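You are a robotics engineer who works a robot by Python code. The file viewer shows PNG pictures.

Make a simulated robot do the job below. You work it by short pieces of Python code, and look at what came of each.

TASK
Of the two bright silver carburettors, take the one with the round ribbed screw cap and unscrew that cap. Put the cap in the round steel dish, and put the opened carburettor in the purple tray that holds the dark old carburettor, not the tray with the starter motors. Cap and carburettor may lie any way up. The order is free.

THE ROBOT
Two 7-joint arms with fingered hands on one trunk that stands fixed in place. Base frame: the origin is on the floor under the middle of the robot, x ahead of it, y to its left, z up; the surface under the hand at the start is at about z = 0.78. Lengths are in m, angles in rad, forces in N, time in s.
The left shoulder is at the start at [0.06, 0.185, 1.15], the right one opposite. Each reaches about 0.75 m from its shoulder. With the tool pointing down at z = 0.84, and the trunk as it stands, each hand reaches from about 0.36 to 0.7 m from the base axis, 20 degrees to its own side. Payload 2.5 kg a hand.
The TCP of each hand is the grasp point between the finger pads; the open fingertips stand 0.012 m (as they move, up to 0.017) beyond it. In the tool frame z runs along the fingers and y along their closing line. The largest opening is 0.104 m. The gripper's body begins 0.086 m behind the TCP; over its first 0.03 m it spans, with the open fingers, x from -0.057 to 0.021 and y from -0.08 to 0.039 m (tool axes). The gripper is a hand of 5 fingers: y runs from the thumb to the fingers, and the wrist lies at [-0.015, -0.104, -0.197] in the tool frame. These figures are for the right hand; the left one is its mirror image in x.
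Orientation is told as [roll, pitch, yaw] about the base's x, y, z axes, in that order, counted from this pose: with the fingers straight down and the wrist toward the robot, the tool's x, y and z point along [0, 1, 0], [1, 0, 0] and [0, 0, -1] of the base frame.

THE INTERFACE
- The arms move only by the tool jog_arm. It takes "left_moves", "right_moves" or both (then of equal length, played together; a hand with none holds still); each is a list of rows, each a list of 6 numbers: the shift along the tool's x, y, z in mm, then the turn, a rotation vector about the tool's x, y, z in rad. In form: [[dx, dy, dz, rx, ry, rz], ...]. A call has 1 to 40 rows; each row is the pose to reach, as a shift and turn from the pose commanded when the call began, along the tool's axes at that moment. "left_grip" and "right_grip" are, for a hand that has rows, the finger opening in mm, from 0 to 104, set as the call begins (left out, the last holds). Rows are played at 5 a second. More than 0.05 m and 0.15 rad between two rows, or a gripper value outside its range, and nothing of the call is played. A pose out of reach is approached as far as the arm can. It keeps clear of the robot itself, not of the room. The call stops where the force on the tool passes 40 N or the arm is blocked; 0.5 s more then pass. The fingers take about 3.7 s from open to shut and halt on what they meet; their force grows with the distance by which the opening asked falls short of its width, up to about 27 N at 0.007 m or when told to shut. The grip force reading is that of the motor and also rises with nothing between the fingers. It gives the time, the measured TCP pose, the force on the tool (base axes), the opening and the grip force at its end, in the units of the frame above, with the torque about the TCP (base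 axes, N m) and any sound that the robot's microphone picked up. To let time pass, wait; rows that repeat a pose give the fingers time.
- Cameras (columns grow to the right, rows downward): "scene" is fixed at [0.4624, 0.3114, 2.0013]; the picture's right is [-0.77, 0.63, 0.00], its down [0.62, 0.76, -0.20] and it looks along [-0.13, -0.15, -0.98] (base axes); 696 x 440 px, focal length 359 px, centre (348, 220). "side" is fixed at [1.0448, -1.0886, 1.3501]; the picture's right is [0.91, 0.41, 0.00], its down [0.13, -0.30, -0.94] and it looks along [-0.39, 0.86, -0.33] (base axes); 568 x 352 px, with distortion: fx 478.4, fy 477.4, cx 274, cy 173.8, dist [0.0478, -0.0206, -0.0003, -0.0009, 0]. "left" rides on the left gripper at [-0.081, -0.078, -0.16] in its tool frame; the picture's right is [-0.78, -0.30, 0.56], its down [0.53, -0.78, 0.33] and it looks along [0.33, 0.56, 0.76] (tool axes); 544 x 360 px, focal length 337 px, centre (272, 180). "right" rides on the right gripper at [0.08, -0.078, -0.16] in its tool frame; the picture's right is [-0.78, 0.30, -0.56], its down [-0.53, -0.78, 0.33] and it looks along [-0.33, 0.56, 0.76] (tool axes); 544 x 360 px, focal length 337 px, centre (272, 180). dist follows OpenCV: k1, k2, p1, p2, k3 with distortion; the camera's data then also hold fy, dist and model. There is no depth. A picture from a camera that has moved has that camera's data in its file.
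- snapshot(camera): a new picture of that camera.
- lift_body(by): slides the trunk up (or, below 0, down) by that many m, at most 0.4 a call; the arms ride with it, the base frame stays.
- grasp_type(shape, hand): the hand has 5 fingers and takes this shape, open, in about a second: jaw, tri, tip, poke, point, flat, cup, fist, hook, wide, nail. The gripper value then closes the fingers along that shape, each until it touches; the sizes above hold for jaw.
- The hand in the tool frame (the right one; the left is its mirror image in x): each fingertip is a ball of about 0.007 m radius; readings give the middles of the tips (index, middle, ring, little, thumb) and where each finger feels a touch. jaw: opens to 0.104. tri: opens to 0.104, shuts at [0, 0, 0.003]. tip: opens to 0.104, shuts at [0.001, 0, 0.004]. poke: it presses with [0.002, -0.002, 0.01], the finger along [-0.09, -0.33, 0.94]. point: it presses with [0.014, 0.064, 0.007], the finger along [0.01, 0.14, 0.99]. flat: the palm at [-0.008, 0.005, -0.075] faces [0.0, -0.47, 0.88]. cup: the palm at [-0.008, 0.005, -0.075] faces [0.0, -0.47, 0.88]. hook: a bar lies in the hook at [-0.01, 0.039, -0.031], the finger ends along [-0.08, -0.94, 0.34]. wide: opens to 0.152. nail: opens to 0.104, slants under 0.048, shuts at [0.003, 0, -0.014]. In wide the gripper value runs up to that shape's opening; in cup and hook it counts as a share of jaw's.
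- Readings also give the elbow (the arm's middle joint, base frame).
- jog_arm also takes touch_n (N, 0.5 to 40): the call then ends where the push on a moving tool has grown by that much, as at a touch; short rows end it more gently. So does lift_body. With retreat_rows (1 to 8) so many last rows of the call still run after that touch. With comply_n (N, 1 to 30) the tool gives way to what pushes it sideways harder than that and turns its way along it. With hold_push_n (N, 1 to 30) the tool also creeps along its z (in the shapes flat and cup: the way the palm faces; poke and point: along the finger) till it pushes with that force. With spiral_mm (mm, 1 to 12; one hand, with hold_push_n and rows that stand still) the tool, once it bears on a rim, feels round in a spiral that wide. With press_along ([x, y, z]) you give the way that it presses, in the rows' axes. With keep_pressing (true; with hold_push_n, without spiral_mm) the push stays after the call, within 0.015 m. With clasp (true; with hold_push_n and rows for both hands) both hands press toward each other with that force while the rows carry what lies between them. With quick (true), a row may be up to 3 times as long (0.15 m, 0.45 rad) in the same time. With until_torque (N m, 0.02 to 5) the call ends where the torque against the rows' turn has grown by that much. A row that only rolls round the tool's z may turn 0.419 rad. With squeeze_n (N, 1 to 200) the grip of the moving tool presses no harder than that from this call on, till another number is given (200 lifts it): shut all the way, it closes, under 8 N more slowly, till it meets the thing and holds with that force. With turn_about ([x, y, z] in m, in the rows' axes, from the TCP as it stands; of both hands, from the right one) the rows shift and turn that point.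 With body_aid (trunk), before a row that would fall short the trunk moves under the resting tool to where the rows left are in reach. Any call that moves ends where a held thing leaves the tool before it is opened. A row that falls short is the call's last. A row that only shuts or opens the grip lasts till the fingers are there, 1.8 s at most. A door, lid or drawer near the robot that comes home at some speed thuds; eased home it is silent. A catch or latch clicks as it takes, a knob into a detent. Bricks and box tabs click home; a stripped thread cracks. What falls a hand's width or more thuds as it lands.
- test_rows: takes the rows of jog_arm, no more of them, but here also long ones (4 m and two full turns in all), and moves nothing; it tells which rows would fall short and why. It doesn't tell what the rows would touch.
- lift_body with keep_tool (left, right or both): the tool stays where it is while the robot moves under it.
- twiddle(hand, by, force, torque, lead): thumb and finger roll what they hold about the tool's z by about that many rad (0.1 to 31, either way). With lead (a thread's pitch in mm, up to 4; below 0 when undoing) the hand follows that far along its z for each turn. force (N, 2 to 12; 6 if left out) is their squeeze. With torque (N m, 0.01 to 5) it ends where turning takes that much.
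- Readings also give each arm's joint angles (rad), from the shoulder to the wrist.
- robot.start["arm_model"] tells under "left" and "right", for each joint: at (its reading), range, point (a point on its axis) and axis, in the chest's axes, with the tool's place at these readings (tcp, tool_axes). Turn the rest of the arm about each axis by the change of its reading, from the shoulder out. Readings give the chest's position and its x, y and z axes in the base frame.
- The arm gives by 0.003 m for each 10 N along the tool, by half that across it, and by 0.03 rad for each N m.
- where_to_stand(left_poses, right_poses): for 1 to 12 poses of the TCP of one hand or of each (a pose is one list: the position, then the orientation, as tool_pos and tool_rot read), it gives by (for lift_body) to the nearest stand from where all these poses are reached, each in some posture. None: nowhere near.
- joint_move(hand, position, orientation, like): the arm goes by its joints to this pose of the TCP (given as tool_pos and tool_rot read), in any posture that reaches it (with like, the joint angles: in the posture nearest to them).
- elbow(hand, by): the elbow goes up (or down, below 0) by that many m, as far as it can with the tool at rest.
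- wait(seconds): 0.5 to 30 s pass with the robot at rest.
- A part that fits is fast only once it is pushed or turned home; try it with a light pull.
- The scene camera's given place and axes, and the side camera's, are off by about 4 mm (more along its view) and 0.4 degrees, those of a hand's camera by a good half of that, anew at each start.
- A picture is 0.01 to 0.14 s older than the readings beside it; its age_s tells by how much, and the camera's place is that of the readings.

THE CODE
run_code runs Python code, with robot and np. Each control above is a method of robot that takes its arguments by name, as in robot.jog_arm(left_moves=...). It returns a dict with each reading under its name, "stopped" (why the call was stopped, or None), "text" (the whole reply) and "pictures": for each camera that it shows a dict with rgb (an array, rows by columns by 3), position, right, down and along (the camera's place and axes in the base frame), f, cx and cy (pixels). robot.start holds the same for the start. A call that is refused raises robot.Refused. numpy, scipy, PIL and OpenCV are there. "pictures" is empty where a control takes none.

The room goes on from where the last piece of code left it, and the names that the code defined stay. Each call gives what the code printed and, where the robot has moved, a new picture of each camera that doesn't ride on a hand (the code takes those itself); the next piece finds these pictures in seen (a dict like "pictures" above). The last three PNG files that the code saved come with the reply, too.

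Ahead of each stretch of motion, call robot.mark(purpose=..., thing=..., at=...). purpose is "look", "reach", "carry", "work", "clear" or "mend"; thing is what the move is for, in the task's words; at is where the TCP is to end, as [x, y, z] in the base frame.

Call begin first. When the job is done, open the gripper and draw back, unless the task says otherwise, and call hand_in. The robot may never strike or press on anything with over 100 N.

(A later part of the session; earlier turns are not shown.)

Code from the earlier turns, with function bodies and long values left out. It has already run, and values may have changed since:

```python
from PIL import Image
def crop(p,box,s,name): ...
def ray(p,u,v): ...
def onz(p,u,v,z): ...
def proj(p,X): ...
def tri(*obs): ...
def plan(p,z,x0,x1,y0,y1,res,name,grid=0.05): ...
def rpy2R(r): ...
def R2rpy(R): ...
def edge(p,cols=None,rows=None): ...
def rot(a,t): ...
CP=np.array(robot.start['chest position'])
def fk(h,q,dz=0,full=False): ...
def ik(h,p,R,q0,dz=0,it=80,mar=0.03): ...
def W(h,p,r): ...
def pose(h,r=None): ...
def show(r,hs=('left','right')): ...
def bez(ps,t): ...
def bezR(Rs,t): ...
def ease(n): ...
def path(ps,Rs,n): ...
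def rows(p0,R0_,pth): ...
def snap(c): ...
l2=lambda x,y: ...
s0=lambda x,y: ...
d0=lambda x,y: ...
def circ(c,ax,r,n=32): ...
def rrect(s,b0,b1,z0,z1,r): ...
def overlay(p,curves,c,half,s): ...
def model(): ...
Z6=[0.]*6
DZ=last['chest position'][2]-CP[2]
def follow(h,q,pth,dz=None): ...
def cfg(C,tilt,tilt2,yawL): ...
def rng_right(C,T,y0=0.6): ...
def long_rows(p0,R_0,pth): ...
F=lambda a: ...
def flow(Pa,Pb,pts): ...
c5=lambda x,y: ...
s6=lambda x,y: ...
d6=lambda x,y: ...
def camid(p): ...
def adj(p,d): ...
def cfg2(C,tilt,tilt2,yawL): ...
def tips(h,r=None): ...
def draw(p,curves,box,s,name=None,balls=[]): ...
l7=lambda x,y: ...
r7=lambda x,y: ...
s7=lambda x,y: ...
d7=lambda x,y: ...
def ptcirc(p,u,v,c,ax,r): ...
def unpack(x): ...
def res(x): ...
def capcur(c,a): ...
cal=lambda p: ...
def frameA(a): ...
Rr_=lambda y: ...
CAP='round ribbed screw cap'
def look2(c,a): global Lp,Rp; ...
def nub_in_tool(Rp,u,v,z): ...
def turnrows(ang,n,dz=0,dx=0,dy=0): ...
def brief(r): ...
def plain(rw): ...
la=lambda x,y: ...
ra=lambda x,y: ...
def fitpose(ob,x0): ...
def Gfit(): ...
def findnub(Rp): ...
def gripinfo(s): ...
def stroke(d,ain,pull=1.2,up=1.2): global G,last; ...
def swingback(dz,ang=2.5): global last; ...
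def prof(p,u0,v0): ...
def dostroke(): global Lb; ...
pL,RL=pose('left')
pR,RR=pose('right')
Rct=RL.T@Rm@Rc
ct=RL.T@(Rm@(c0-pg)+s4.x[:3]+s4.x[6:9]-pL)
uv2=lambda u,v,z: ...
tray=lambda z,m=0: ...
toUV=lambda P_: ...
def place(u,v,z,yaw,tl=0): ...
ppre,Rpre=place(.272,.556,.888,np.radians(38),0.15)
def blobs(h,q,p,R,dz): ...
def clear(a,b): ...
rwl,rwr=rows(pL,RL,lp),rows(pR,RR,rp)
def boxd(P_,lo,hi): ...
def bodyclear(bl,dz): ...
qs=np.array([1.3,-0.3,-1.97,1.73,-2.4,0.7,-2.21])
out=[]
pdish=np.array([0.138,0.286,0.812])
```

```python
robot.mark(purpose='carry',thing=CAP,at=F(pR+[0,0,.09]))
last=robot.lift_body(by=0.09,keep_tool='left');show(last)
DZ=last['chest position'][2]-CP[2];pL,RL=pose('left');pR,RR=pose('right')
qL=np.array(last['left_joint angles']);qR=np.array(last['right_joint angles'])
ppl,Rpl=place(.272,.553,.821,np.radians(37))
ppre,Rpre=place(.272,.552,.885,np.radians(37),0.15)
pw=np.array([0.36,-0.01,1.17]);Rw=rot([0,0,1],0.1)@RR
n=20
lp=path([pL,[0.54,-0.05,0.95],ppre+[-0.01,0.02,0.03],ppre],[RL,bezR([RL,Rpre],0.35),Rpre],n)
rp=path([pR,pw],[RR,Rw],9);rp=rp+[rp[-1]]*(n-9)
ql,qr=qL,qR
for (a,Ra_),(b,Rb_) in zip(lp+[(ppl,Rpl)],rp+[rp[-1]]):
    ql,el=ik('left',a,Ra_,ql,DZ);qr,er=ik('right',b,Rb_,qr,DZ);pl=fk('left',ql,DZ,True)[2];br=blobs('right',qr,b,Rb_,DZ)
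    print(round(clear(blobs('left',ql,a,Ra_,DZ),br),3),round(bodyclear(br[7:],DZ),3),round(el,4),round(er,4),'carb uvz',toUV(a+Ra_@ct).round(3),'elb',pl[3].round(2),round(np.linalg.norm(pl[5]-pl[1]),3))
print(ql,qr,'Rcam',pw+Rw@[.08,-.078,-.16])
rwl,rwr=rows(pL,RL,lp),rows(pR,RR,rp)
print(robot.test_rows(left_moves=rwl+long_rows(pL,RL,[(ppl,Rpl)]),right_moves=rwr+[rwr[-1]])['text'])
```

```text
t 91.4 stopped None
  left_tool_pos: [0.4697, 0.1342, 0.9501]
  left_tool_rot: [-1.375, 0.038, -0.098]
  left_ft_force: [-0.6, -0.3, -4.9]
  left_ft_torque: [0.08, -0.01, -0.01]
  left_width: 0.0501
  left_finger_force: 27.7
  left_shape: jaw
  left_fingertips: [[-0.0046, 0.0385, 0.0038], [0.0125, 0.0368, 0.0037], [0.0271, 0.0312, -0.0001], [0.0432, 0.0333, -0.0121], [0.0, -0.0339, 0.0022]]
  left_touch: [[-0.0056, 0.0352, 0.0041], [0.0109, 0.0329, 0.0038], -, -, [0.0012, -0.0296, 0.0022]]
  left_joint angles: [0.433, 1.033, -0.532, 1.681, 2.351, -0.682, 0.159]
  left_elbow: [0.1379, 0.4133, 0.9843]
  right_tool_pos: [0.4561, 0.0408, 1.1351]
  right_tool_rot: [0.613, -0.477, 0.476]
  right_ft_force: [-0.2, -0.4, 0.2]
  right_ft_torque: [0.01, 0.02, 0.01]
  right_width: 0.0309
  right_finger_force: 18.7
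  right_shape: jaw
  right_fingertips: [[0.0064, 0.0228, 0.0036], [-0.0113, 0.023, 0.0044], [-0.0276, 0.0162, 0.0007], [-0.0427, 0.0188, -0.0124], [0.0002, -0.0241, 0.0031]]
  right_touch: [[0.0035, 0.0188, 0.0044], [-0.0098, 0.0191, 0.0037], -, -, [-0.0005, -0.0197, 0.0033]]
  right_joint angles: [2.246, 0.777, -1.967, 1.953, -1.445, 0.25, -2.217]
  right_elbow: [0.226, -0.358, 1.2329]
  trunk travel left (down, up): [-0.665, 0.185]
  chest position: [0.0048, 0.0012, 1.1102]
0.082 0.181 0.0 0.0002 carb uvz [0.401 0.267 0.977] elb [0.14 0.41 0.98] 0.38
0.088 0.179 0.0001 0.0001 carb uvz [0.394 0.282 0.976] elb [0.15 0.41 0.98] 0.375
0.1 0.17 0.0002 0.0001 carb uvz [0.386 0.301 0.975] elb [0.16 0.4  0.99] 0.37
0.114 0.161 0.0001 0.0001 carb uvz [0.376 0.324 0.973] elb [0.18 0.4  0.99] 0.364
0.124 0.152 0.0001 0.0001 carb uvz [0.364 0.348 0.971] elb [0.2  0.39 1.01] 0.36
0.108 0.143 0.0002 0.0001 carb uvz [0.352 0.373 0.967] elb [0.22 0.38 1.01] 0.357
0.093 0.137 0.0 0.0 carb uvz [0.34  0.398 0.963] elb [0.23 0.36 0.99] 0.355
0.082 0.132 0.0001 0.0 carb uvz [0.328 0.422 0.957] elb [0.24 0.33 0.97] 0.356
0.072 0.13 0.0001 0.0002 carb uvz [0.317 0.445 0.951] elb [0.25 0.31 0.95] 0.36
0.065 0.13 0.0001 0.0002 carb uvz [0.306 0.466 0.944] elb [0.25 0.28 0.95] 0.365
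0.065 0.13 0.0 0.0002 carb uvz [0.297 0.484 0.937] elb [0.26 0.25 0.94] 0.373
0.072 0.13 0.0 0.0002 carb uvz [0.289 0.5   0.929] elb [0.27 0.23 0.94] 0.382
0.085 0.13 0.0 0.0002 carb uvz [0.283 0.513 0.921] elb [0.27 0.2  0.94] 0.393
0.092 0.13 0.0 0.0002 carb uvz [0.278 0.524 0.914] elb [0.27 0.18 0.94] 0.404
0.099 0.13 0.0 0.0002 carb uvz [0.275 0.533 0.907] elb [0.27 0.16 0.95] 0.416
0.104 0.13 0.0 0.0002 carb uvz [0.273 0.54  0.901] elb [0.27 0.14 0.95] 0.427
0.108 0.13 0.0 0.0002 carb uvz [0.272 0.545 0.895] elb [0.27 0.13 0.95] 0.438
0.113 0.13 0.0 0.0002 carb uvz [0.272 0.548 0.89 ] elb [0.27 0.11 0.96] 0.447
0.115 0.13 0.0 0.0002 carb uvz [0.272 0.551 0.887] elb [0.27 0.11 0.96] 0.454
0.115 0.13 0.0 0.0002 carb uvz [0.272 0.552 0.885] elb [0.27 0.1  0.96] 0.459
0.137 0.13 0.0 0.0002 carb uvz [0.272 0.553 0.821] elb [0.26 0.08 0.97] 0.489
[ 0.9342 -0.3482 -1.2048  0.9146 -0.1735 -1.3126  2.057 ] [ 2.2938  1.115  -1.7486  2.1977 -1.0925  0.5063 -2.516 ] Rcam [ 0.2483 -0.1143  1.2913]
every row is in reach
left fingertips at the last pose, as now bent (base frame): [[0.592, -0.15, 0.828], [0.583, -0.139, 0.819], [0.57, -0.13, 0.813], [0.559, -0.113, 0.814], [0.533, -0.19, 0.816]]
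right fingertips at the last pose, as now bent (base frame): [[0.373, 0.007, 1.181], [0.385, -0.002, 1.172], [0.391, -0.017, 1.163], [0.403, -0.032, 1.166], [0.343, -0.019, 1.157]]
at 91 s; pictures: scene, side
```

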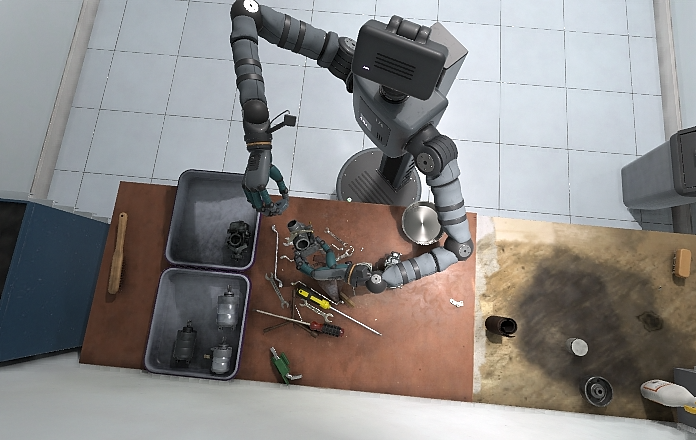

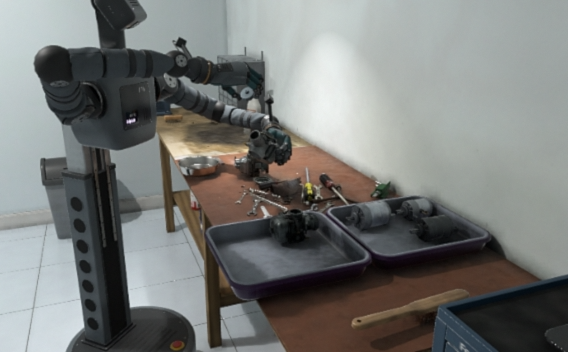

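```python
pw=np.array([0.375,0.0,1.175])
rp=path([pR,pw],[RR,Rw],9);rp=rp+[rp[-1]]*(n-9);rwr=rows(pR,RR,rp)
OC='opened carburettor'
t=robot.test_rows(left_moves=rwl,right_moves=rwr)
if 'every row' in t['text']:
    robot.mark(purpose='carry',thing=OC,at=F(ppl))
    last=robot.jog_arm(left_moves=rwl,right_moves=rwr);show(last)
Lp=snap('left');S9=snap('scene');D9=snap('side')
pL,RL=pose('left')
def carbcur(p,R): return [p+(ct+m@Rct.T)@R.T for m in [circ([-.002,-.0025,.0376],[0,0,1],.018),circ([-.002,-.0025,-.038],[0,0,1],.023),circ([-.002,-.057,0],[0,1,0],.016),rrect(.030,-.033,.032,-.033,.025,.004),rrect(.058,-.029,.028,-.030,.022,.009)]]
draw(cal(Lp),carbcur(pL,RL),(0,0,544,360),2,'a.png')
cc=pL+RL@ct
Image.fromarray(np.hstack([overlay(cal(S9),carbcur(ppl,Rpl),cc,60,6),overlay(cal(D9),carbcur(ppl,Rpl),cc,72,5)])).save('b.png')
```

```text
t 96.6 stopped None
  left_tool_pos: [0.5578, -0.1668, 0.8828]
  left_tool_rot: [-0.725, -0.139, 0.673]
  left_ft_force: [-0.2, 0.0, -4.3]
  left_ft_torque: [0.07, 0.03, 0.03]
  left_width: 0.0502
  left_finger_force: 26.8
  left_shape: jaw
  left_fingertips: [[-0.0046, 0.0385, 0.0038], [0.0125, 0.0368, 0.0037], [0.0271, 0.0312, -0.0001], [0.0432, 0.0333, -0.0121], [0.0011, -0.0338, 0.0027]]
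  left_touch: [[-0.0063, 0.0341, 0.0038], [0.0107, 0.0328, 0.0043], -, -, [0.0005, -0.029, 0.002]]
  left_joint angles: [1.035, -0.209, -1.299, 1.216, -0.066, -1.426, 2.19]
  left_elbow: [0.2866, 0.1104, 0.9804]
  right_tool_pos: [0.3758, 0.0003, 1.176]
  right_tool_rot: [0.614, -0.478, 0.575]
  right_ft_force: [-0.7, 0.4, -0.5]
  right_ft_torque: [0.0, 0.05, -0.01]
  right_width: 0.03
  right_finger_force: 19.1
  right_shape: jaw
  right_fingertips: [[0.0064, 0.0228, 0.0036], [-0.0113, 0.023, 0.0044], [-0.0276, 0.0162, 0.0007], [-0.0427, 0.0188, -0.0124], [0.0002, -0.0241, 0.0031]]
  right_touch: [[0.0038, 0.0193, 0.0035], [-0.0093, 0.0192, 0.0039], -, -, [-0.0017, -0.0193, 0.0028]]
  right_joint angles: [2.26, 1.042, -1.71, 2.138, -1.122, 0.506, -2.484]
  right_elbow: [0.1789, -0.4092, 1.2051]
  left joints allow a turn about the tool's z of: [2.967, -0.175]
  right joints allow a turn about the tool's z of: [6.283, -0.175]
  trunk travel left (down, up): [-0.665, 0.185]
  chest position: [0.0048, -0.002, 1.1094]
origin 159 131 scale 6
origin 178 148 scale 5
at 97 s; pictures: scene, side, a.png, b.png
```

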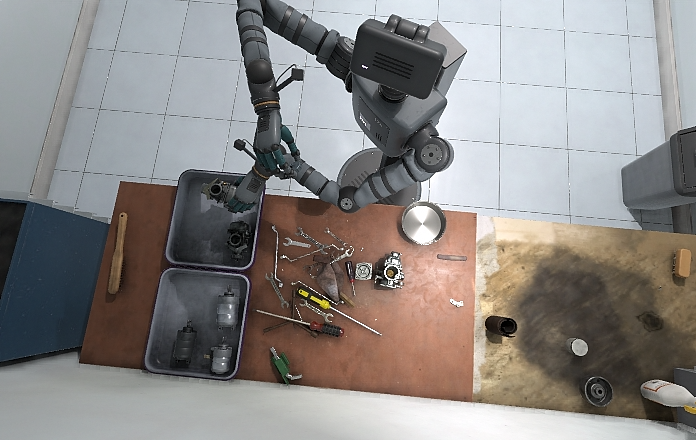

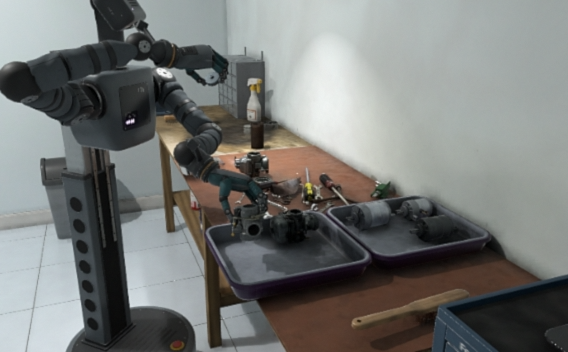

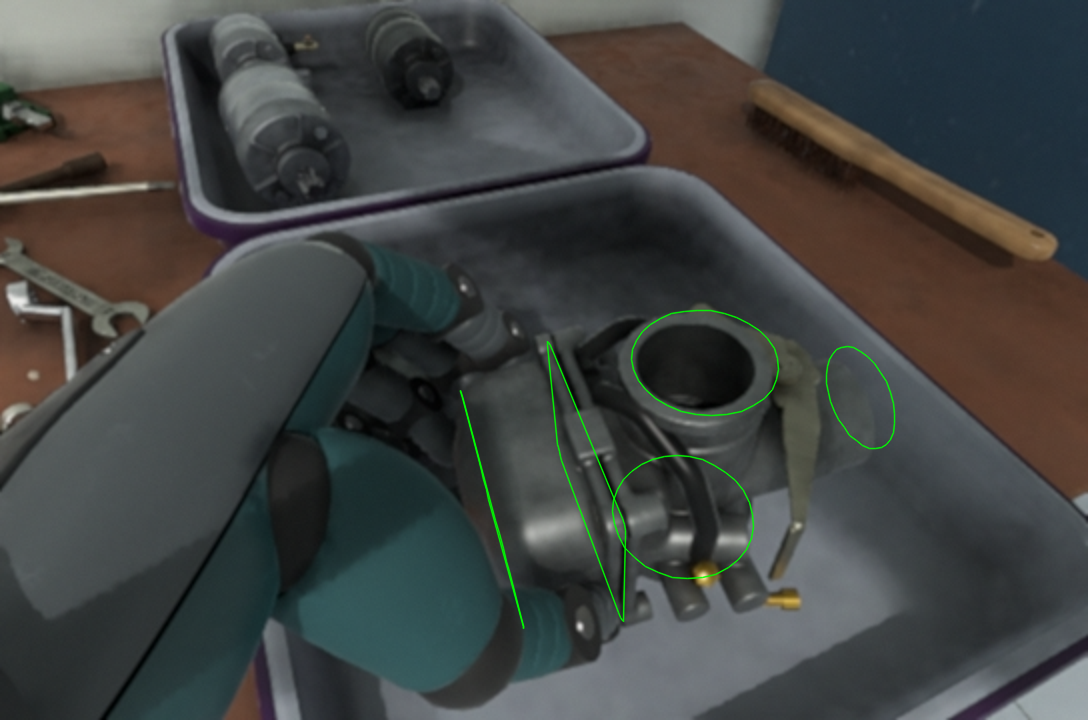

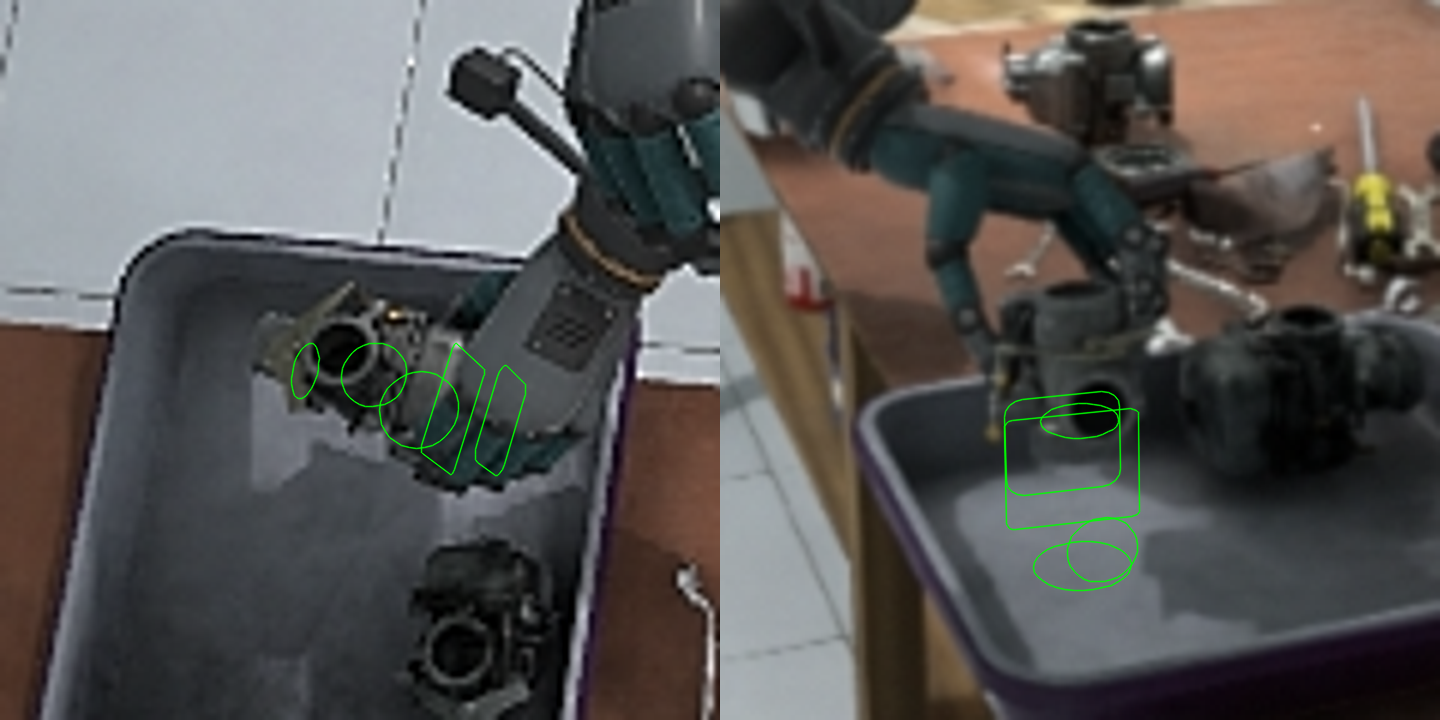

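```python
a1,Ra1=place(.274,.553,.846,np.radians(37),0.035)
a2,_=place(.274,.553,.815,np.radians(37),0.035)
pth=[(bez([pL,a1],t),bezR([RL,Ra1],t)) for t in np.arange(1,7)/6]+[(bez([a1,a2],t),Ra1) for t in np.arange(1,13)/12]
rw=rows(pL,RL,pth);t=robot.test_rows(left_moves=rw);print(t['text'])
if 'every row' in t['text']:
    robot.mark(purpose='carry',thing=OC,at=F(a2+[0,0,.008]))
    last=robot.jog_arm(left_moves=rw,touch_n=3.0);show(last,['left'])
Lp=snap('left');S9=snap('scene');D9=snap('side');pL,RL=pose('left');cc=pL+RL@ct;print(toUV(cc))
draw(cal(Lp),carbcur(pL,RL),(0,0,544,360),2,'a.png')
Image.fromarray(np.hstack([overlay(cal(S9),[],cc,60,6),overlay(cal(D9),[],cc,60,6)])).save('b.png')
```

```text
every row is in reach
left fingertips at the last pose, as now bent (base frame): [[0.593, -0.149, 0.819], [0.585, -0.138, 0.809], [0.572, -0.129, 0.803], [0.561, -0.113, 0.804], [0.534, -0.188, 0.806]]
t 100.6 stopped stopped in row 16 (left hand): the force on the tool changed by as much as was asked; the commanded pose now lies on the row's line, as far along as the tool got
  left_tool_pos: [0.5602, -0.1663, 0.823]
  left_tool_rot: [-0.616, -0.149, 0.665]
  left_ft_force: [-0.4, 0.8, -3.0]
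  left_ft_torque: [0.08, 0.07, 0.01]
  left_width: 0.0501
  left_finger_force: 26.4
  left_shape: jaw
  left_fingertips: [[-0.0046, 0.0385, 0.0038], [0.0125, 0.0368, 0.0037], [0.0271, 0.0312, -0.0001], [0.0432, 0.0333, -0.0121], [-0.0001, -0.0341, 0.0036]]
  left_touch: [[-0.0054, 0.0344, 0.0039], [0.0114, 0.0329, 0.0039], -, -, [-0.0002, -0.0282, 0.0047]]
  left_joint angles: [1.103, -0.271, -1.527, 0.99, 0.106, -1.33, 2.297]
  left_elbow: [0.2872, 0.0916, 0.9948]
  left joints allow a turn about the tool's z of: [2.618, 0.0]
  trunk travel left (down, up): [-0.665, 0.185]
  chest position: [0.0046, -0.0008, 1.1086]
  stopped in row 16 (left hand): the force on the tool changed by as much as was asked; the commanded pose now lies on the row's line, as far along as the tool got
[0.2742 0.5533 0.8225]
origin 165 137 scale 6
origin 191 185 scale 6
at 101 s; pictures: scene, side, a.png, b.png
```

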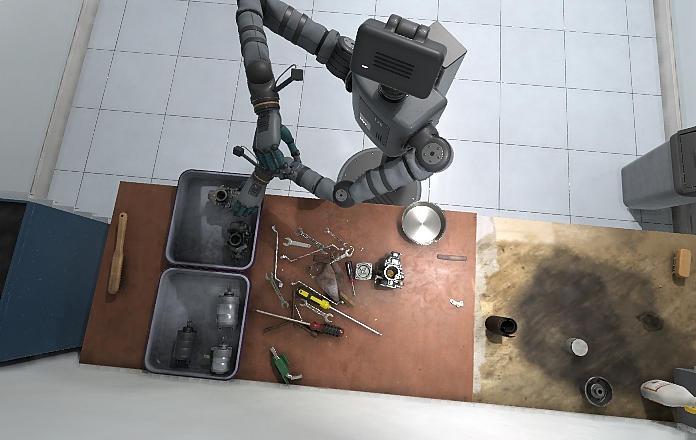

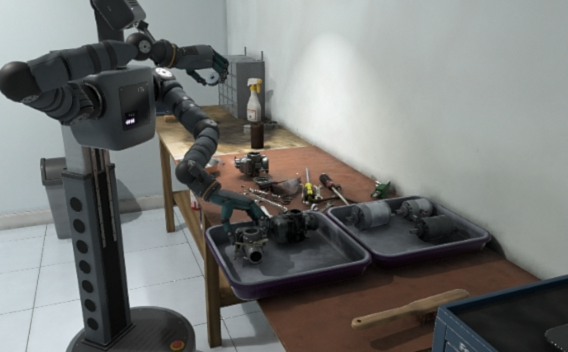

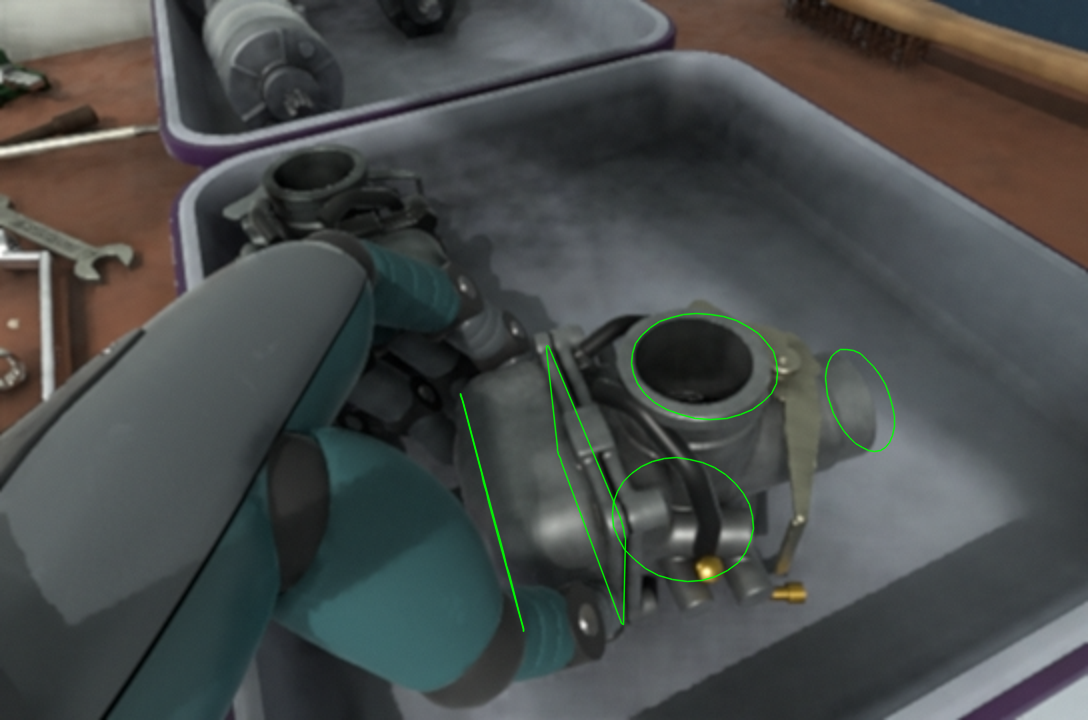

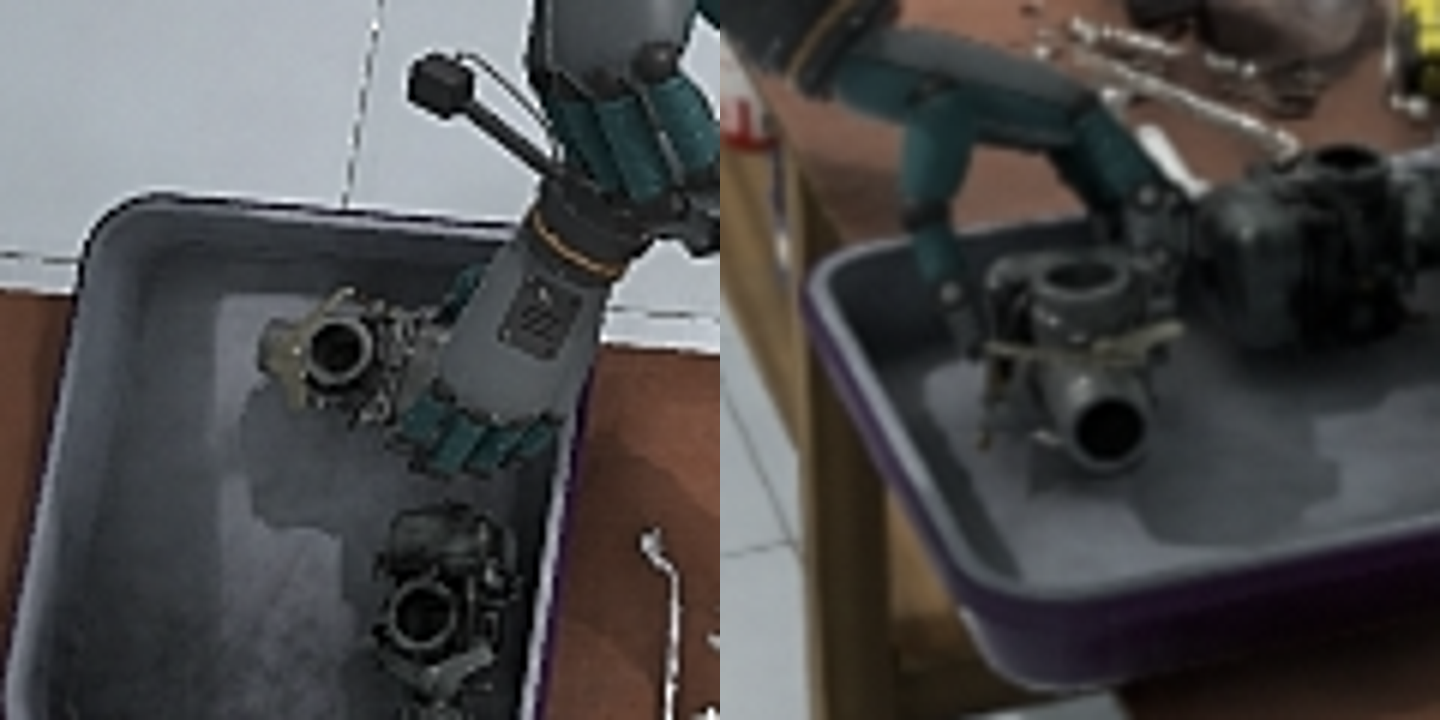

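```python
robot.mark(purpose='clear',thing=OC,at=F(pL))
dn=F(RL.T@np.array([0,0,-1.0]))
last=robot.jog_arm(left_moves=[dn+[0,0,0]]*6,left_grip=78);show(last,['left'])
Lp=snap('left');S9=snap('scene');D9=snap('side');pL,RL=pose('left')
draw(cal(Lp),[],(0,0,544,360),2,'a.png')
Image.fromarray(np.hstack([overlay(cal(S9),[],cc,60,6),overlay(cal(D9),[],cc,60,6)])).save('b.png')
```

```text
t 102.2 stopped None
  left_tool_pos: [0.5612, -0.1674, 0.8225]
  left_tool_rot: [-0.617, -0.15, 0.664]
  left_ft_force: [0.3, 0.3, 0.6]
  left_mean force: [0.07, 0.09, 0.08]
  left_ft_torque: [0.0, 0.01, -0.02]
  left_width: 0.0783
  left_finger_force: 0.0
  left_shape: jaw
  left_fingertips: [[-0.0059, 0.0471, 0.0044], [0.0104, 0.046, 0.0046], [0.0268, 0.046, -0.0003], [0.043, 0.0471, -0.0141], [-0.0004, -0.0474, 0.0034]]
  left_joint angles: [1.101, -0.276, -1.527, 0.977, 0.103, -1.323, 2.299]
  left_elbow: [0.2846, 0.0926, 0.9965]
  left joints allow a turn about the tool's z of: [2.618, 0.0]
  trunk travel left (down, up): [-0.665, 0.185]
  chest position: [0.0043, -0.0008, 1.1087]
origin 165 137 scale 6
origin 191 185 scale 6
at 102 s; pictures: scene, side, a.png, b.png
```

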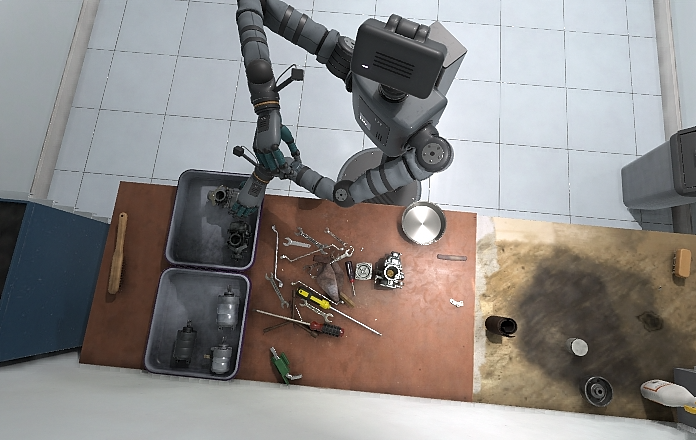

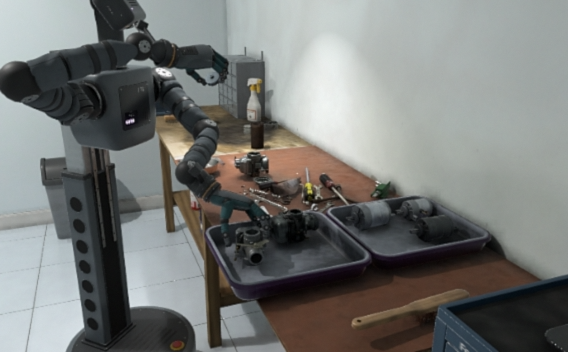

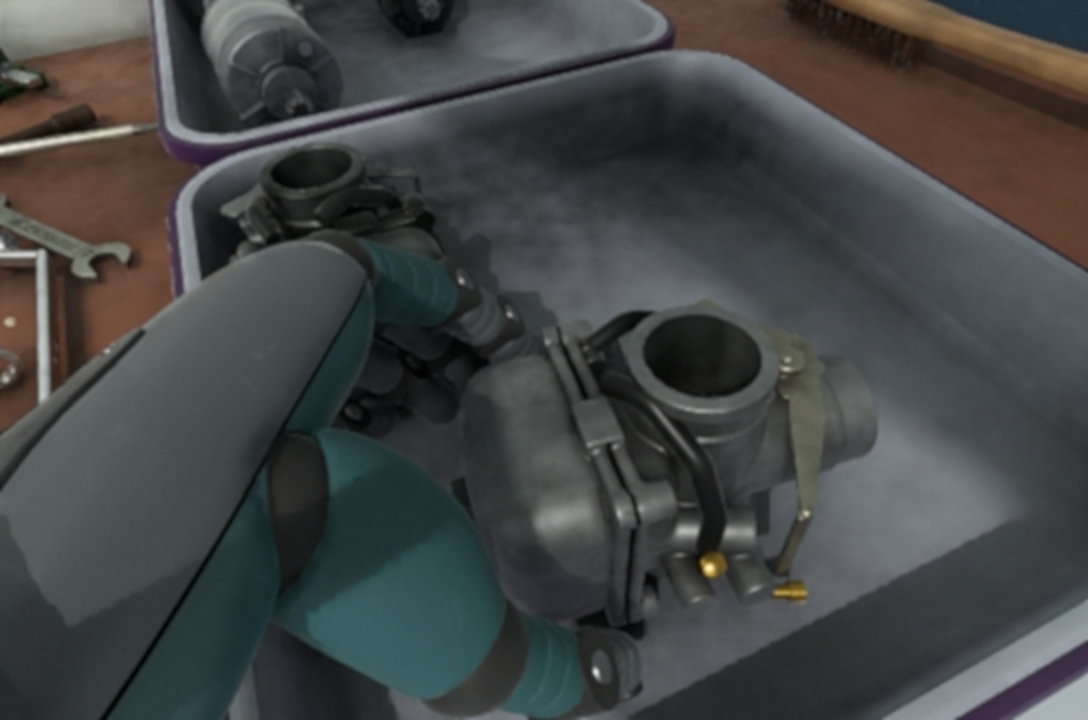

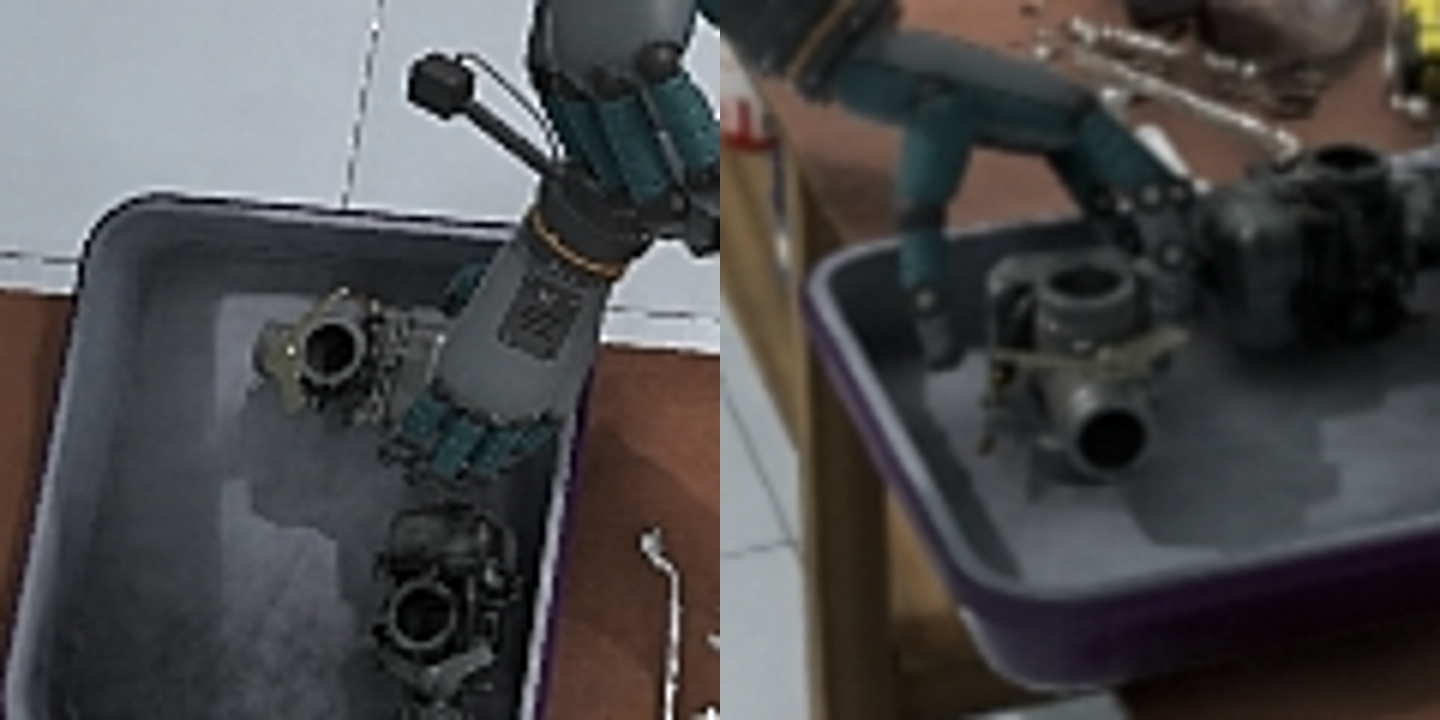

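```python
HOLD=False
qL=np.array(last['left_joint angles']);qR=np.array(last['right_joint angles']);pR,RR=pose('right')
sdir=np.array([-0.6,0.8,0])
plp=np.array([0.52,0.28,1.0]);Rlp=rpy2R([-0.65,-0.15,0.2])
lp=path([pL,pL+[0,0,.09]+.012*sdir,pL+[0,0,.15]+.04*sdir,plp],[RL,RL,RL,Rlp],22)
# dish centre
ring=[onz(cal(S9),*q,0.82) for q in [(401.5,222),(446.5,224),(424,201.5),(423,244.5)]];print(np.mean(ring,0))
pdish=np.array([0.135,0.289,0.812]);Rd=rpy2R([0.28,-0.2,1.5]);pd0=pdish+[0.012,-0.002,0.045]
rp=path([pR,[0.36,0.17,1.03],[0.23,0.28,0.90],pd0],[RR,bezR([RR,Rd],0.55),Rd],20)
ql,qr=qL,qR;br=blobs('right',qr,pR,RR,DZ)
for a,Ra_ in lp:
    ql,el=ik('left',a,Ra_,ql,DZ);print('L',a.round(3),round(clear(blobs('left',ql,a,Ra_,DZ),br),3),round(el,4),fk('left',ql,DZ,True)[2][3].round(2))
bl=blobs('left',ql,plp,Rlp,DZ);oc=[(np.array([.315,.35,.825]),.055),(np.array([.275,.325,.825]),.035)]
for b,Rb_ in rp+[(pdish,Rd)]:
    qr,er=ik('right',b,Rb_,qr,DZ);br=blobs('right',qr,b,Rb_,DZ);print('R',b.round(3),round(clear(bl,br),3),round(bodyclear(br[7:],DZ),3),round(clear(oc,br),3),round(er,4),qr.round(2))
rwl=rows(pL,RL,lp);rwr=rows(pR,RR,rp)
print(robot.test_rows(left_moves=rwl[1::2]+[rwl[-1]]*21,right_moves=[Z6]*11+rwr+long_rows(pR,RR,[(pdish-[0,0,.008],Rd)]))['text'])
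```

```text
[0.1233 0.2948 0.82  ]
L [ 0.561 -0.167  0.827] 0.126 0.0 [0.29 0.09 1.  ]
L [ 0.56  -0.166  0.833] 0.122 0.0001 [0.29 0.09 1.  ]
L [ 0.559 -0.165  0.842] 0.117 0.0001 [0.29 0.09 1.  ]
L [ 0.558 -0.163  0.851] 0.111 0.0001 [0.3  0.1  1.01]
L [ 0.557 -0.161  0.862] 0.105 0.0002 [0.3  0.1  1.01]
L [ 0.556 -0.157  0.874] 0.098 0.0002 [0.3  0.11 1.01]
L [ 0.554 -0.151  0.886] 0.089 0.0 [0.31 0.12 1.02]
L [ 0.552 -0.142  0.899] 0.078 0.0 [0.31 0.13 1.02]
L [ 0.549 -0.131  0.911] 0.069 0.0 [0.31 0.14 1.02]
L [ 0.547 -0.116  0.923] 0.058 0.0 [0.32 0.16 1.03]
L [ 0.544 -0.096  0.935] 0.044 0.0 [0.32 0.18 1.03]
L [ 0.542 -0.071  0.945] 0.03 0.0 [0.32 0.21 1.03]
L [ 0.539 -0.042  0.955] 0.015 0.0 [0.31 0.25 1.04]
L [ 0.536 -0.008  0.964] 0.012 0.0001 [0.3  0.28 1.04]
L [0.533 0.03  0.972] 0.006 0.0001 [0.28 0.32 1.04]
L [0.53  0.071 0.979] 0.021 0.0001 [0.26 0.36 1.05]
L [0.528 0.113 0.985] 0.057 0.0002 [0.23 0.39 1.06]
L [0.526 0.156 0.99 ] 0.1 0.0 [0.19 0.42 1.07]
L [0.524 0.196 0.994] 0.143 0.0 [0.16 0.43 1.08]
L [0.522 0.232 0.997] 0.182 0.0 [0.14 0.44 1.09]
L [0.521 0.261 0.999] 0.214 0.0 [0.13 0.45 1.09]
L [0.52 0.28 1.  ] 0.236 0.0001 [0.13 0.45 1.1 ]
R [0.375 0.008 1.168] 0.226 0.141 0.403 0.0 [ 2.24  1.02 -1.72  2.14 -1.14  0.48 -2.5 ]
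R [0.373 0.022 1.156] 0.211 0.134 0.384 0.0001 [ 2.23  0.98 -1.75  2.15 -1.19  0.44 -2.47]
R [0.369 0.04  1.14 ] 0.19 0.127 0.36 0.0002 [ 2.22  0.91 -1.8   2.16 -1.26  0.38 -2.42]
R [0.364 0.062 1.121] 0.167 0.118 0.331 0.0001 [ 2.22  0.83 -1.86  2.17 -1.37  0.3  -2.33]
R [0.357 0.085 1.099] 0.144 0.108 0.298 0.0001 [ 2.24  0.72 -1.94  2.17 -1.55  0.21 -2.17]
R [0.347 0.11  1.076] 0.123 0.099 0.264 0.0001 [ 2.16  0.63 -1.91  2.16 -1.85  0.22 -1.92]
R [0.335 0.135 1.051] 0.109 0.091 0.228 0.0001 [ 2.02  0.54 -1.83  2.15 -2.03  0.29 -1.82]
R [0.321 0.159 1.026] 0.104 0.081 0.192 0.0 [ 1.92  0.44 -1.79  2.12 -2.15  0.34 -1.78]
R [0.304 0.183 1.002] 0.103 0.07 0.158 0.0001 [ 1.84  0.33 -1.78  2.09 -2.23  0.38 -1.77]
R [0.287 0.205 0.978] 0.1 0.057 0.128 0.0001 [ 1.78  0.23 -1.78  2.04 -2.29  0.41 -1.77]
R [0.268 0.224 0.955] 0.078 0.043 0.1 0.0001 [ 1.73  0.13 -1.79  2.   -2.33  0.42 -1.78]
R [0.249 0.24  0.935] 0.061 0.03 0.076 0.0001 [ 1.7   0.03 -1.82  1.95 -2.35  0.43 -1.79]
R [0.23  0.254 0.917] 0.047 0.021 0.06 0.0001 [ 1.67 -0.05 -1.84  1.9  -2.36  0.42 -1.8 ]
R [0.212 0.265 0.901] 0.038 0.018 0.045 0.0001 [ 1.66 -0.13 -1.87  1.86 -2.36  0.42 -1.82]
R [0.195 0.273 0.888] 0.032 0.015 0.037 0.0 [ 1.65 -0.2  -1.89  1.82 -2.35  0.41 -1.83]
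R [0.181 0.279 0.878] 0.029 0.013 0.035 0.0 [ 1.65 -0.26 -1.91  1.79 -2.34  0.4  -1.85]
R [0.169 0.283 0.869] 0.028 0.012 0.037 0.0 [ 1.65 -0.3  -1.93  1.77 -2.32  0.38 -1.86]
R [0.159 0.285 0.863] 0.027 0.012 0.04 0.0 [ 1.66 -0.34 -1.95  1.75 -2.31  0.37 -1.87]
R [0.152 0.287 0.859] 0.027 0.012 0.044 0.0 [ 1.66 -0.37 -1.96  1.74 -2.29  0.36 -1.88]
R [0.147 0.287 0.857] 0.027 0.012 0.046 0.0001 [ 1.64 -0.37 -1.95  1.74 -2.26  0.38 -1.94]
R [0.135 0.289 0.812] 0.065 0.03 0.042 0.0 [ 1.4  -0.37 -1.99  1.67 -2.39  0.45 -2.01]
every row is in reach
left fingertips at the last pose, as now bent (base frame): [[0.564, 0.283, 1.007], [0.562, 0.296, 0.996], [0.56, 0.311, 0.99], [0.556, 0.332, 0.991], [0.472, 0.269, 0.99]]
right fingertips at the last pose, as now bent (base frame): [[0.129, 0.312, 0.806], [0.145, 0.313, 0.802], [0.162, 0.305, 0.8], [0.18, 0.305, 0.808], [0.132, 0.267, 0.797]]
at 102 s; pictures: scene, side
```

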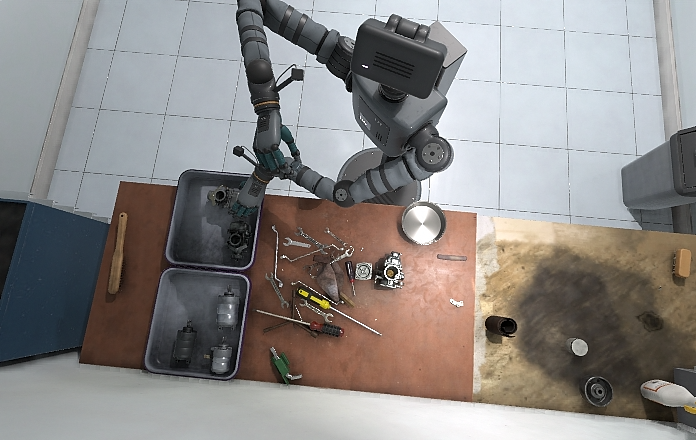

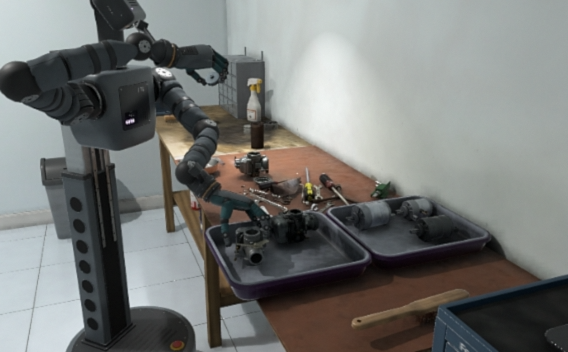

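```python
plp=np.array([0.55,0.27,0.96]);Rlp=rpy2R([-0.62,-0.15,0.25])
lp=path([pL,pL+[0,0,.09]+.012*sdir,pL+[0.02,0,.10]+.04*sdir,plp],[RL,RL,RL,Rlp],21)
ql=qL;br=blobs('right',qR,pR,RR,DZ);cl=[]
for a,Ra_ in lp:
    ql,el=ik('left',a,Ra_,ql,DZ);cl.append(clear(blobs('left',ql,a,Ra_,DZ),br));tp=a+np.array(last['left_fingertips'])@Ra_.T
    print(a.round(3),round(cl[-1],3),toUV(tp[3]).round(3),toUV(tp[1]).round(3),fk('left',ql,DZ,True)[2][3].round(2))
rwl=rows(pL,RL,lp);t=robot.test_rows(left_moves=rwl);print(t['text'])
if 'every row' in t['text'] and min(cl)>0.035:
    robot.mark(purpose='clear',thing=OC,at=F(plp))
    last=robot.jog_arm(left_moves=rwl);show(last)
```

```text
[ 0.561 -0.167  0.827] 0.126 [0.332 0.478 0.821] [0.326 0.515 0.824] [0.29 0.09 1.  ]
[ 0.56  -0.166  0.834] 0.122 [0.332 0.477 0.827] [0.326 0.514 0.831] [0.29 0.09 1.  ]
[ 0.56  -0.165  0.842] 0.117 [0.333 0.475 0.836] [0.327 0.512 0.839] [0.29 0.09 1.  ]
[ 0.559 -0.163  0.851] 0.111 [0.334 0.473 0.845] [0.327 0.51  0.849] [0.3  0.1  1.01]
[ 0.558 -0.16   0.861] 0.105 [0.335 0.471 0.855] [0.329 0.508 0.859] [0.3  0.1  1.01]
[ 0.558 -0.155  0.871] 0.099 [0.338 0.467 0.865] [0.332 0.504 0.869] [0.3  0.11 1.01]
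[ 0.557 -0.149  0.881] 0.092 [0.343 0.462 0.875] [0.336 0.499 0.878] [0.31 0.12 1.02]
[ 0.557 -0.139  0.891] 0.083 [0.349 0.456 0.884] [0.343 0.492 0.888] [0.31 0.13 1.02]
[ 0.556 -0.125  0.899] 0.077 [0.359 0.446 0.893] [0.352 0.483 0.896] [0.31 0.15 1.02]
[ 0.556 -0.108  0.907] 0.069 [0.372 0.434 0.901] [0.364 0.471 0.904] [0.32 0.17 1.02]
[ 0.555 -0.085  0.914] 0.06 [0.388 0.419 0.908] [0.38  0.456 0.912] [0.32 0.19 1.02]
[ 0.555 -0.057  0.921] 0.049 [0.408 0.401 0.915] [0.399 0.437 0.918] [0.31 0.23 1.03]
[ 0.555 -0.025  0.927] 0.043 [0.432 0.379 0.921] [0.422 0.415 0.924] [0.31 0.26 1.03]
[0.554 0.013 0.933] 0.046 [0.459 0.354 0.927] [0.448 0.39  0.93 ] [0.29 0.3  1.03]
[0.553 0.054 0.938] 0.049 [0.489 0.327 0.932] [0.476 0.362 0.935] [0.27 0.34 1.04]
[0.553 0.097 0.943] 0.068 [0.52  0.299 0.937] [0.506 0.333 0.94 ] [0.25 0.37 1.05]
[0.552 0.141 0.948] 0.101 [0.552 0.27  0.941] [0.536 0.304 0.945] [0.22 0.4  1.06]
[0.551 0.183 0.952] 0.138 [0.582 0.243 0.945] [0.564 0.276 0.949] [0.19 0.42 1.07]
[0.551 0.22  0.955] 0.174 [0.608 0.218 0.949] [0.589 0.251 0.953] [0.17 0.43 1.08]
[0.55  0.25  0.958] 0.205 [0.629 0.199 0.952] [0.61  0.231 0.955] [0.16 0.44 1.09]
[0.55 0.27 0.96] 0.225 [0.644 0.186 0.954] [0.623 0.217 0.957] [0.15 0.44 1.09]
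every row is in reach
left fingertips at the last pose, as now bent (base frame): [[0.594, 0.275, 0.966], [0.591, 0.289, 0.956], [0.588, 0.304, 0.95], [0.583, 0.325, 0.953], [0.503, 0.257, 0.95]]
t 107.6 stopped None
  left_tool_pos: [0.547, 0.2706, 0.9589]
  left_tool_rot: [-0.625, -0.146, 0.254]
  left_ft_force: [-0.6, -0.4, -0.2]
  left_ft_torque: [0.0, -0.02, -0.01]
  left_width: 0.0782
  left_finger_force: 0.1
  left_shape: jaw
  left_fingertips: [[-0.0063, 0.0461, 0.0043], [0.0104, 0.046, 0.0046], [0.0268, 0.046, -0.0003], [0.043, 0.0471, -0.0141], [-0.0004, -0.0474, 0.0034]]
  left_joint angles: [1.274, 1.306, -1.267, 1.71, 1.422, -0.614, 0.855]
  left_elbow: [0.1466, 0.4408, 1.0903]
  right_tool_pos: [0.3766, 0.0027, 1.1744]
  right_tool_rot: [0.611, -0.477, 0.577]
  right_ft_force: [0.2, 0.1, 0.0]
  right_ft_torque: [0.0, 0.02, 0.01]
  right_width: 0.03
  right_finger_force: 18.8
  right_shape: jaw
  right_fingertips: [[0.0064, 0.0228, 0.0036], [-0.0113, 0.023, 0.0044], [-0.0276, 0.0162, 0.0007], [-0.0427, 0.0188, -0.0124], [0.0002, -0.0241, 0.0031]]
  right_touch: [[0.0039, 0.0196, 0.0038], [-0.0105, 0.019, 0.004], -, -, [-0.0014, -0.0193, 0.0027]]
  right_joint angles: [2.255, 1.045, -1.71, 2.138, -1.119, 0.506, -2.494]
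  right_elbow: [0.1797, -0.4096, 1.2032]
  left joints allow a turn about the tool's z of: [0.175, -2.269]
  trunk travel left (down, up): [-0.665, 0.185]
  chest position: [0.0028, 0.0001, 1.1107]
at 108 s; pictures: scene, side
```

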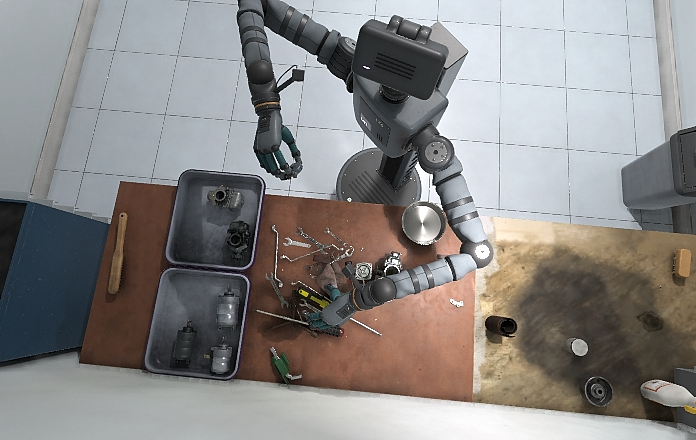

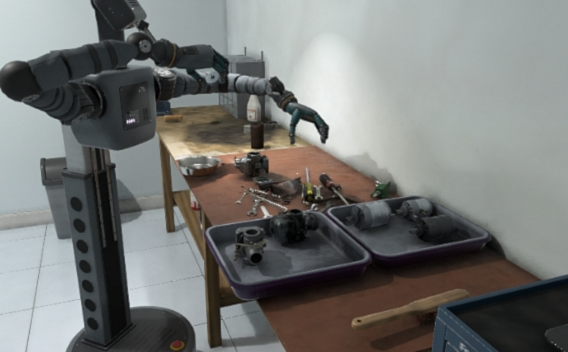

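```python
qL=np.array(last['left_joint angles']);qR=np.array(last['right_joint angles']);pR,RR=pose('right');pL,RL=pose('left')
pdish=np.array([0.122,0.284,0.802]);Rd=rpy2R([0.28,-0.2,1.5]);pd0=np.array([0.128,0.284,0.85])
rp=path([pR,[0.37,0.16,1.0],[0.23,0.28,0.88],pd0],[RR,bezR([RR,Rd],0.55),Rd],20)
bl=blobs('left',qL,pL,RL,DZ);qr=qR;cl=[]
for b,Rb_ in rp+[(pdish,Rd)]:
    qr,er=ik('right',b,Rb_,qr,DZ);br=blobs('right',qr,b,Rb_,DZ);cl.append([clear(bl,br),bodyclear(br[7:],DZ),clear(oc,br),-er])
print(np.min(cl,0),qr)
rwr=rows(pR,RR,rp);t=robot.test_rows(right_moves=rwr+long_rows(pR,RR,[(pdish,Rd)]));print(t['text'])
if 'every row' in t['text'] and np.min(cl,0)[:3].min()>0.008:
    robot.mark(purpose='carry',thing=CAP,at=F(pdish))
    last=robot.jog_arm(right_moves=rwr);show(last,['right'])
    Rp=snap('right');Rp['isR']=True;D9=snap('side');S9=snap('scene')
    dish=[circ([.123,.294,.82],[0,0,1],.073),circ([.123,.294,.786],[0,0,1],.06)]
    draw(cal(Rp),dish,(0,0,544,360),2,'a.png');draw(cal(D9),dish,(110,50,290,200),6,'b.png');draw(cal(S9),dish,(330,120,490,270),6,'c.png')
```

```text
[ 0.0272  0.0114  0.0318 -0.0002] [ 1.3488 -0.3681 -2.0099  1.7026 -2.4795  0.4876 -1.9577]
every row is in reach
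right fingertips at the last pose, as now bent (base frame): [[0.116, 0.304, 0.805], [0.132, 0.305, 0.801], [0.149, 0.297, 0.799], [0.167, 0.297, 0.807], [0.119, 0.259, 0.796]]
t 112.8 stopped None
  right_tool_pos: [0.1271, 0.2813, 0.8519]
  right_tool_rot: [0.282, -0.204, 1.496]
  right_ft_force: [0.0, -0.2, -0.4]
  right_ft_torque: [-0.01, -0.01, 0.02]
  right_width: 0.0297
  right_finger_force: 19.5
  right_shape: jaw
  right_fingertips: [[0.0064, 0.0228, 0.0036], [-0.0105, 0.0237, 0.0025], [-0.0276, 0.0162, 0.0007], [-0.0427, 0.0188, -0.0124], [0.0002, -0.0241, 0.0031]]
  right_touch: [[0.0036, 0.0188, 0.0039], [-0.0099, 0.0186, 0.003], -, -, [-0.0015, -0.0195, 0.0024]]
  right_joint angles: [1.19, -0.267, -1.737, 1.81, -2.299, 0.768, -2.32]
  right_elbow: [0.2941, -0.0946, 1.0111]
  right joints allow a turn about the tool's z of: [0.175, -0.349]
  trunk travel left (down, up): [-0.665, 0.185]
  chest position: [0.0043, 0.0025, 1.1096]
at 113 s; pictures: scene, side, a.png, b.png, c.png
```

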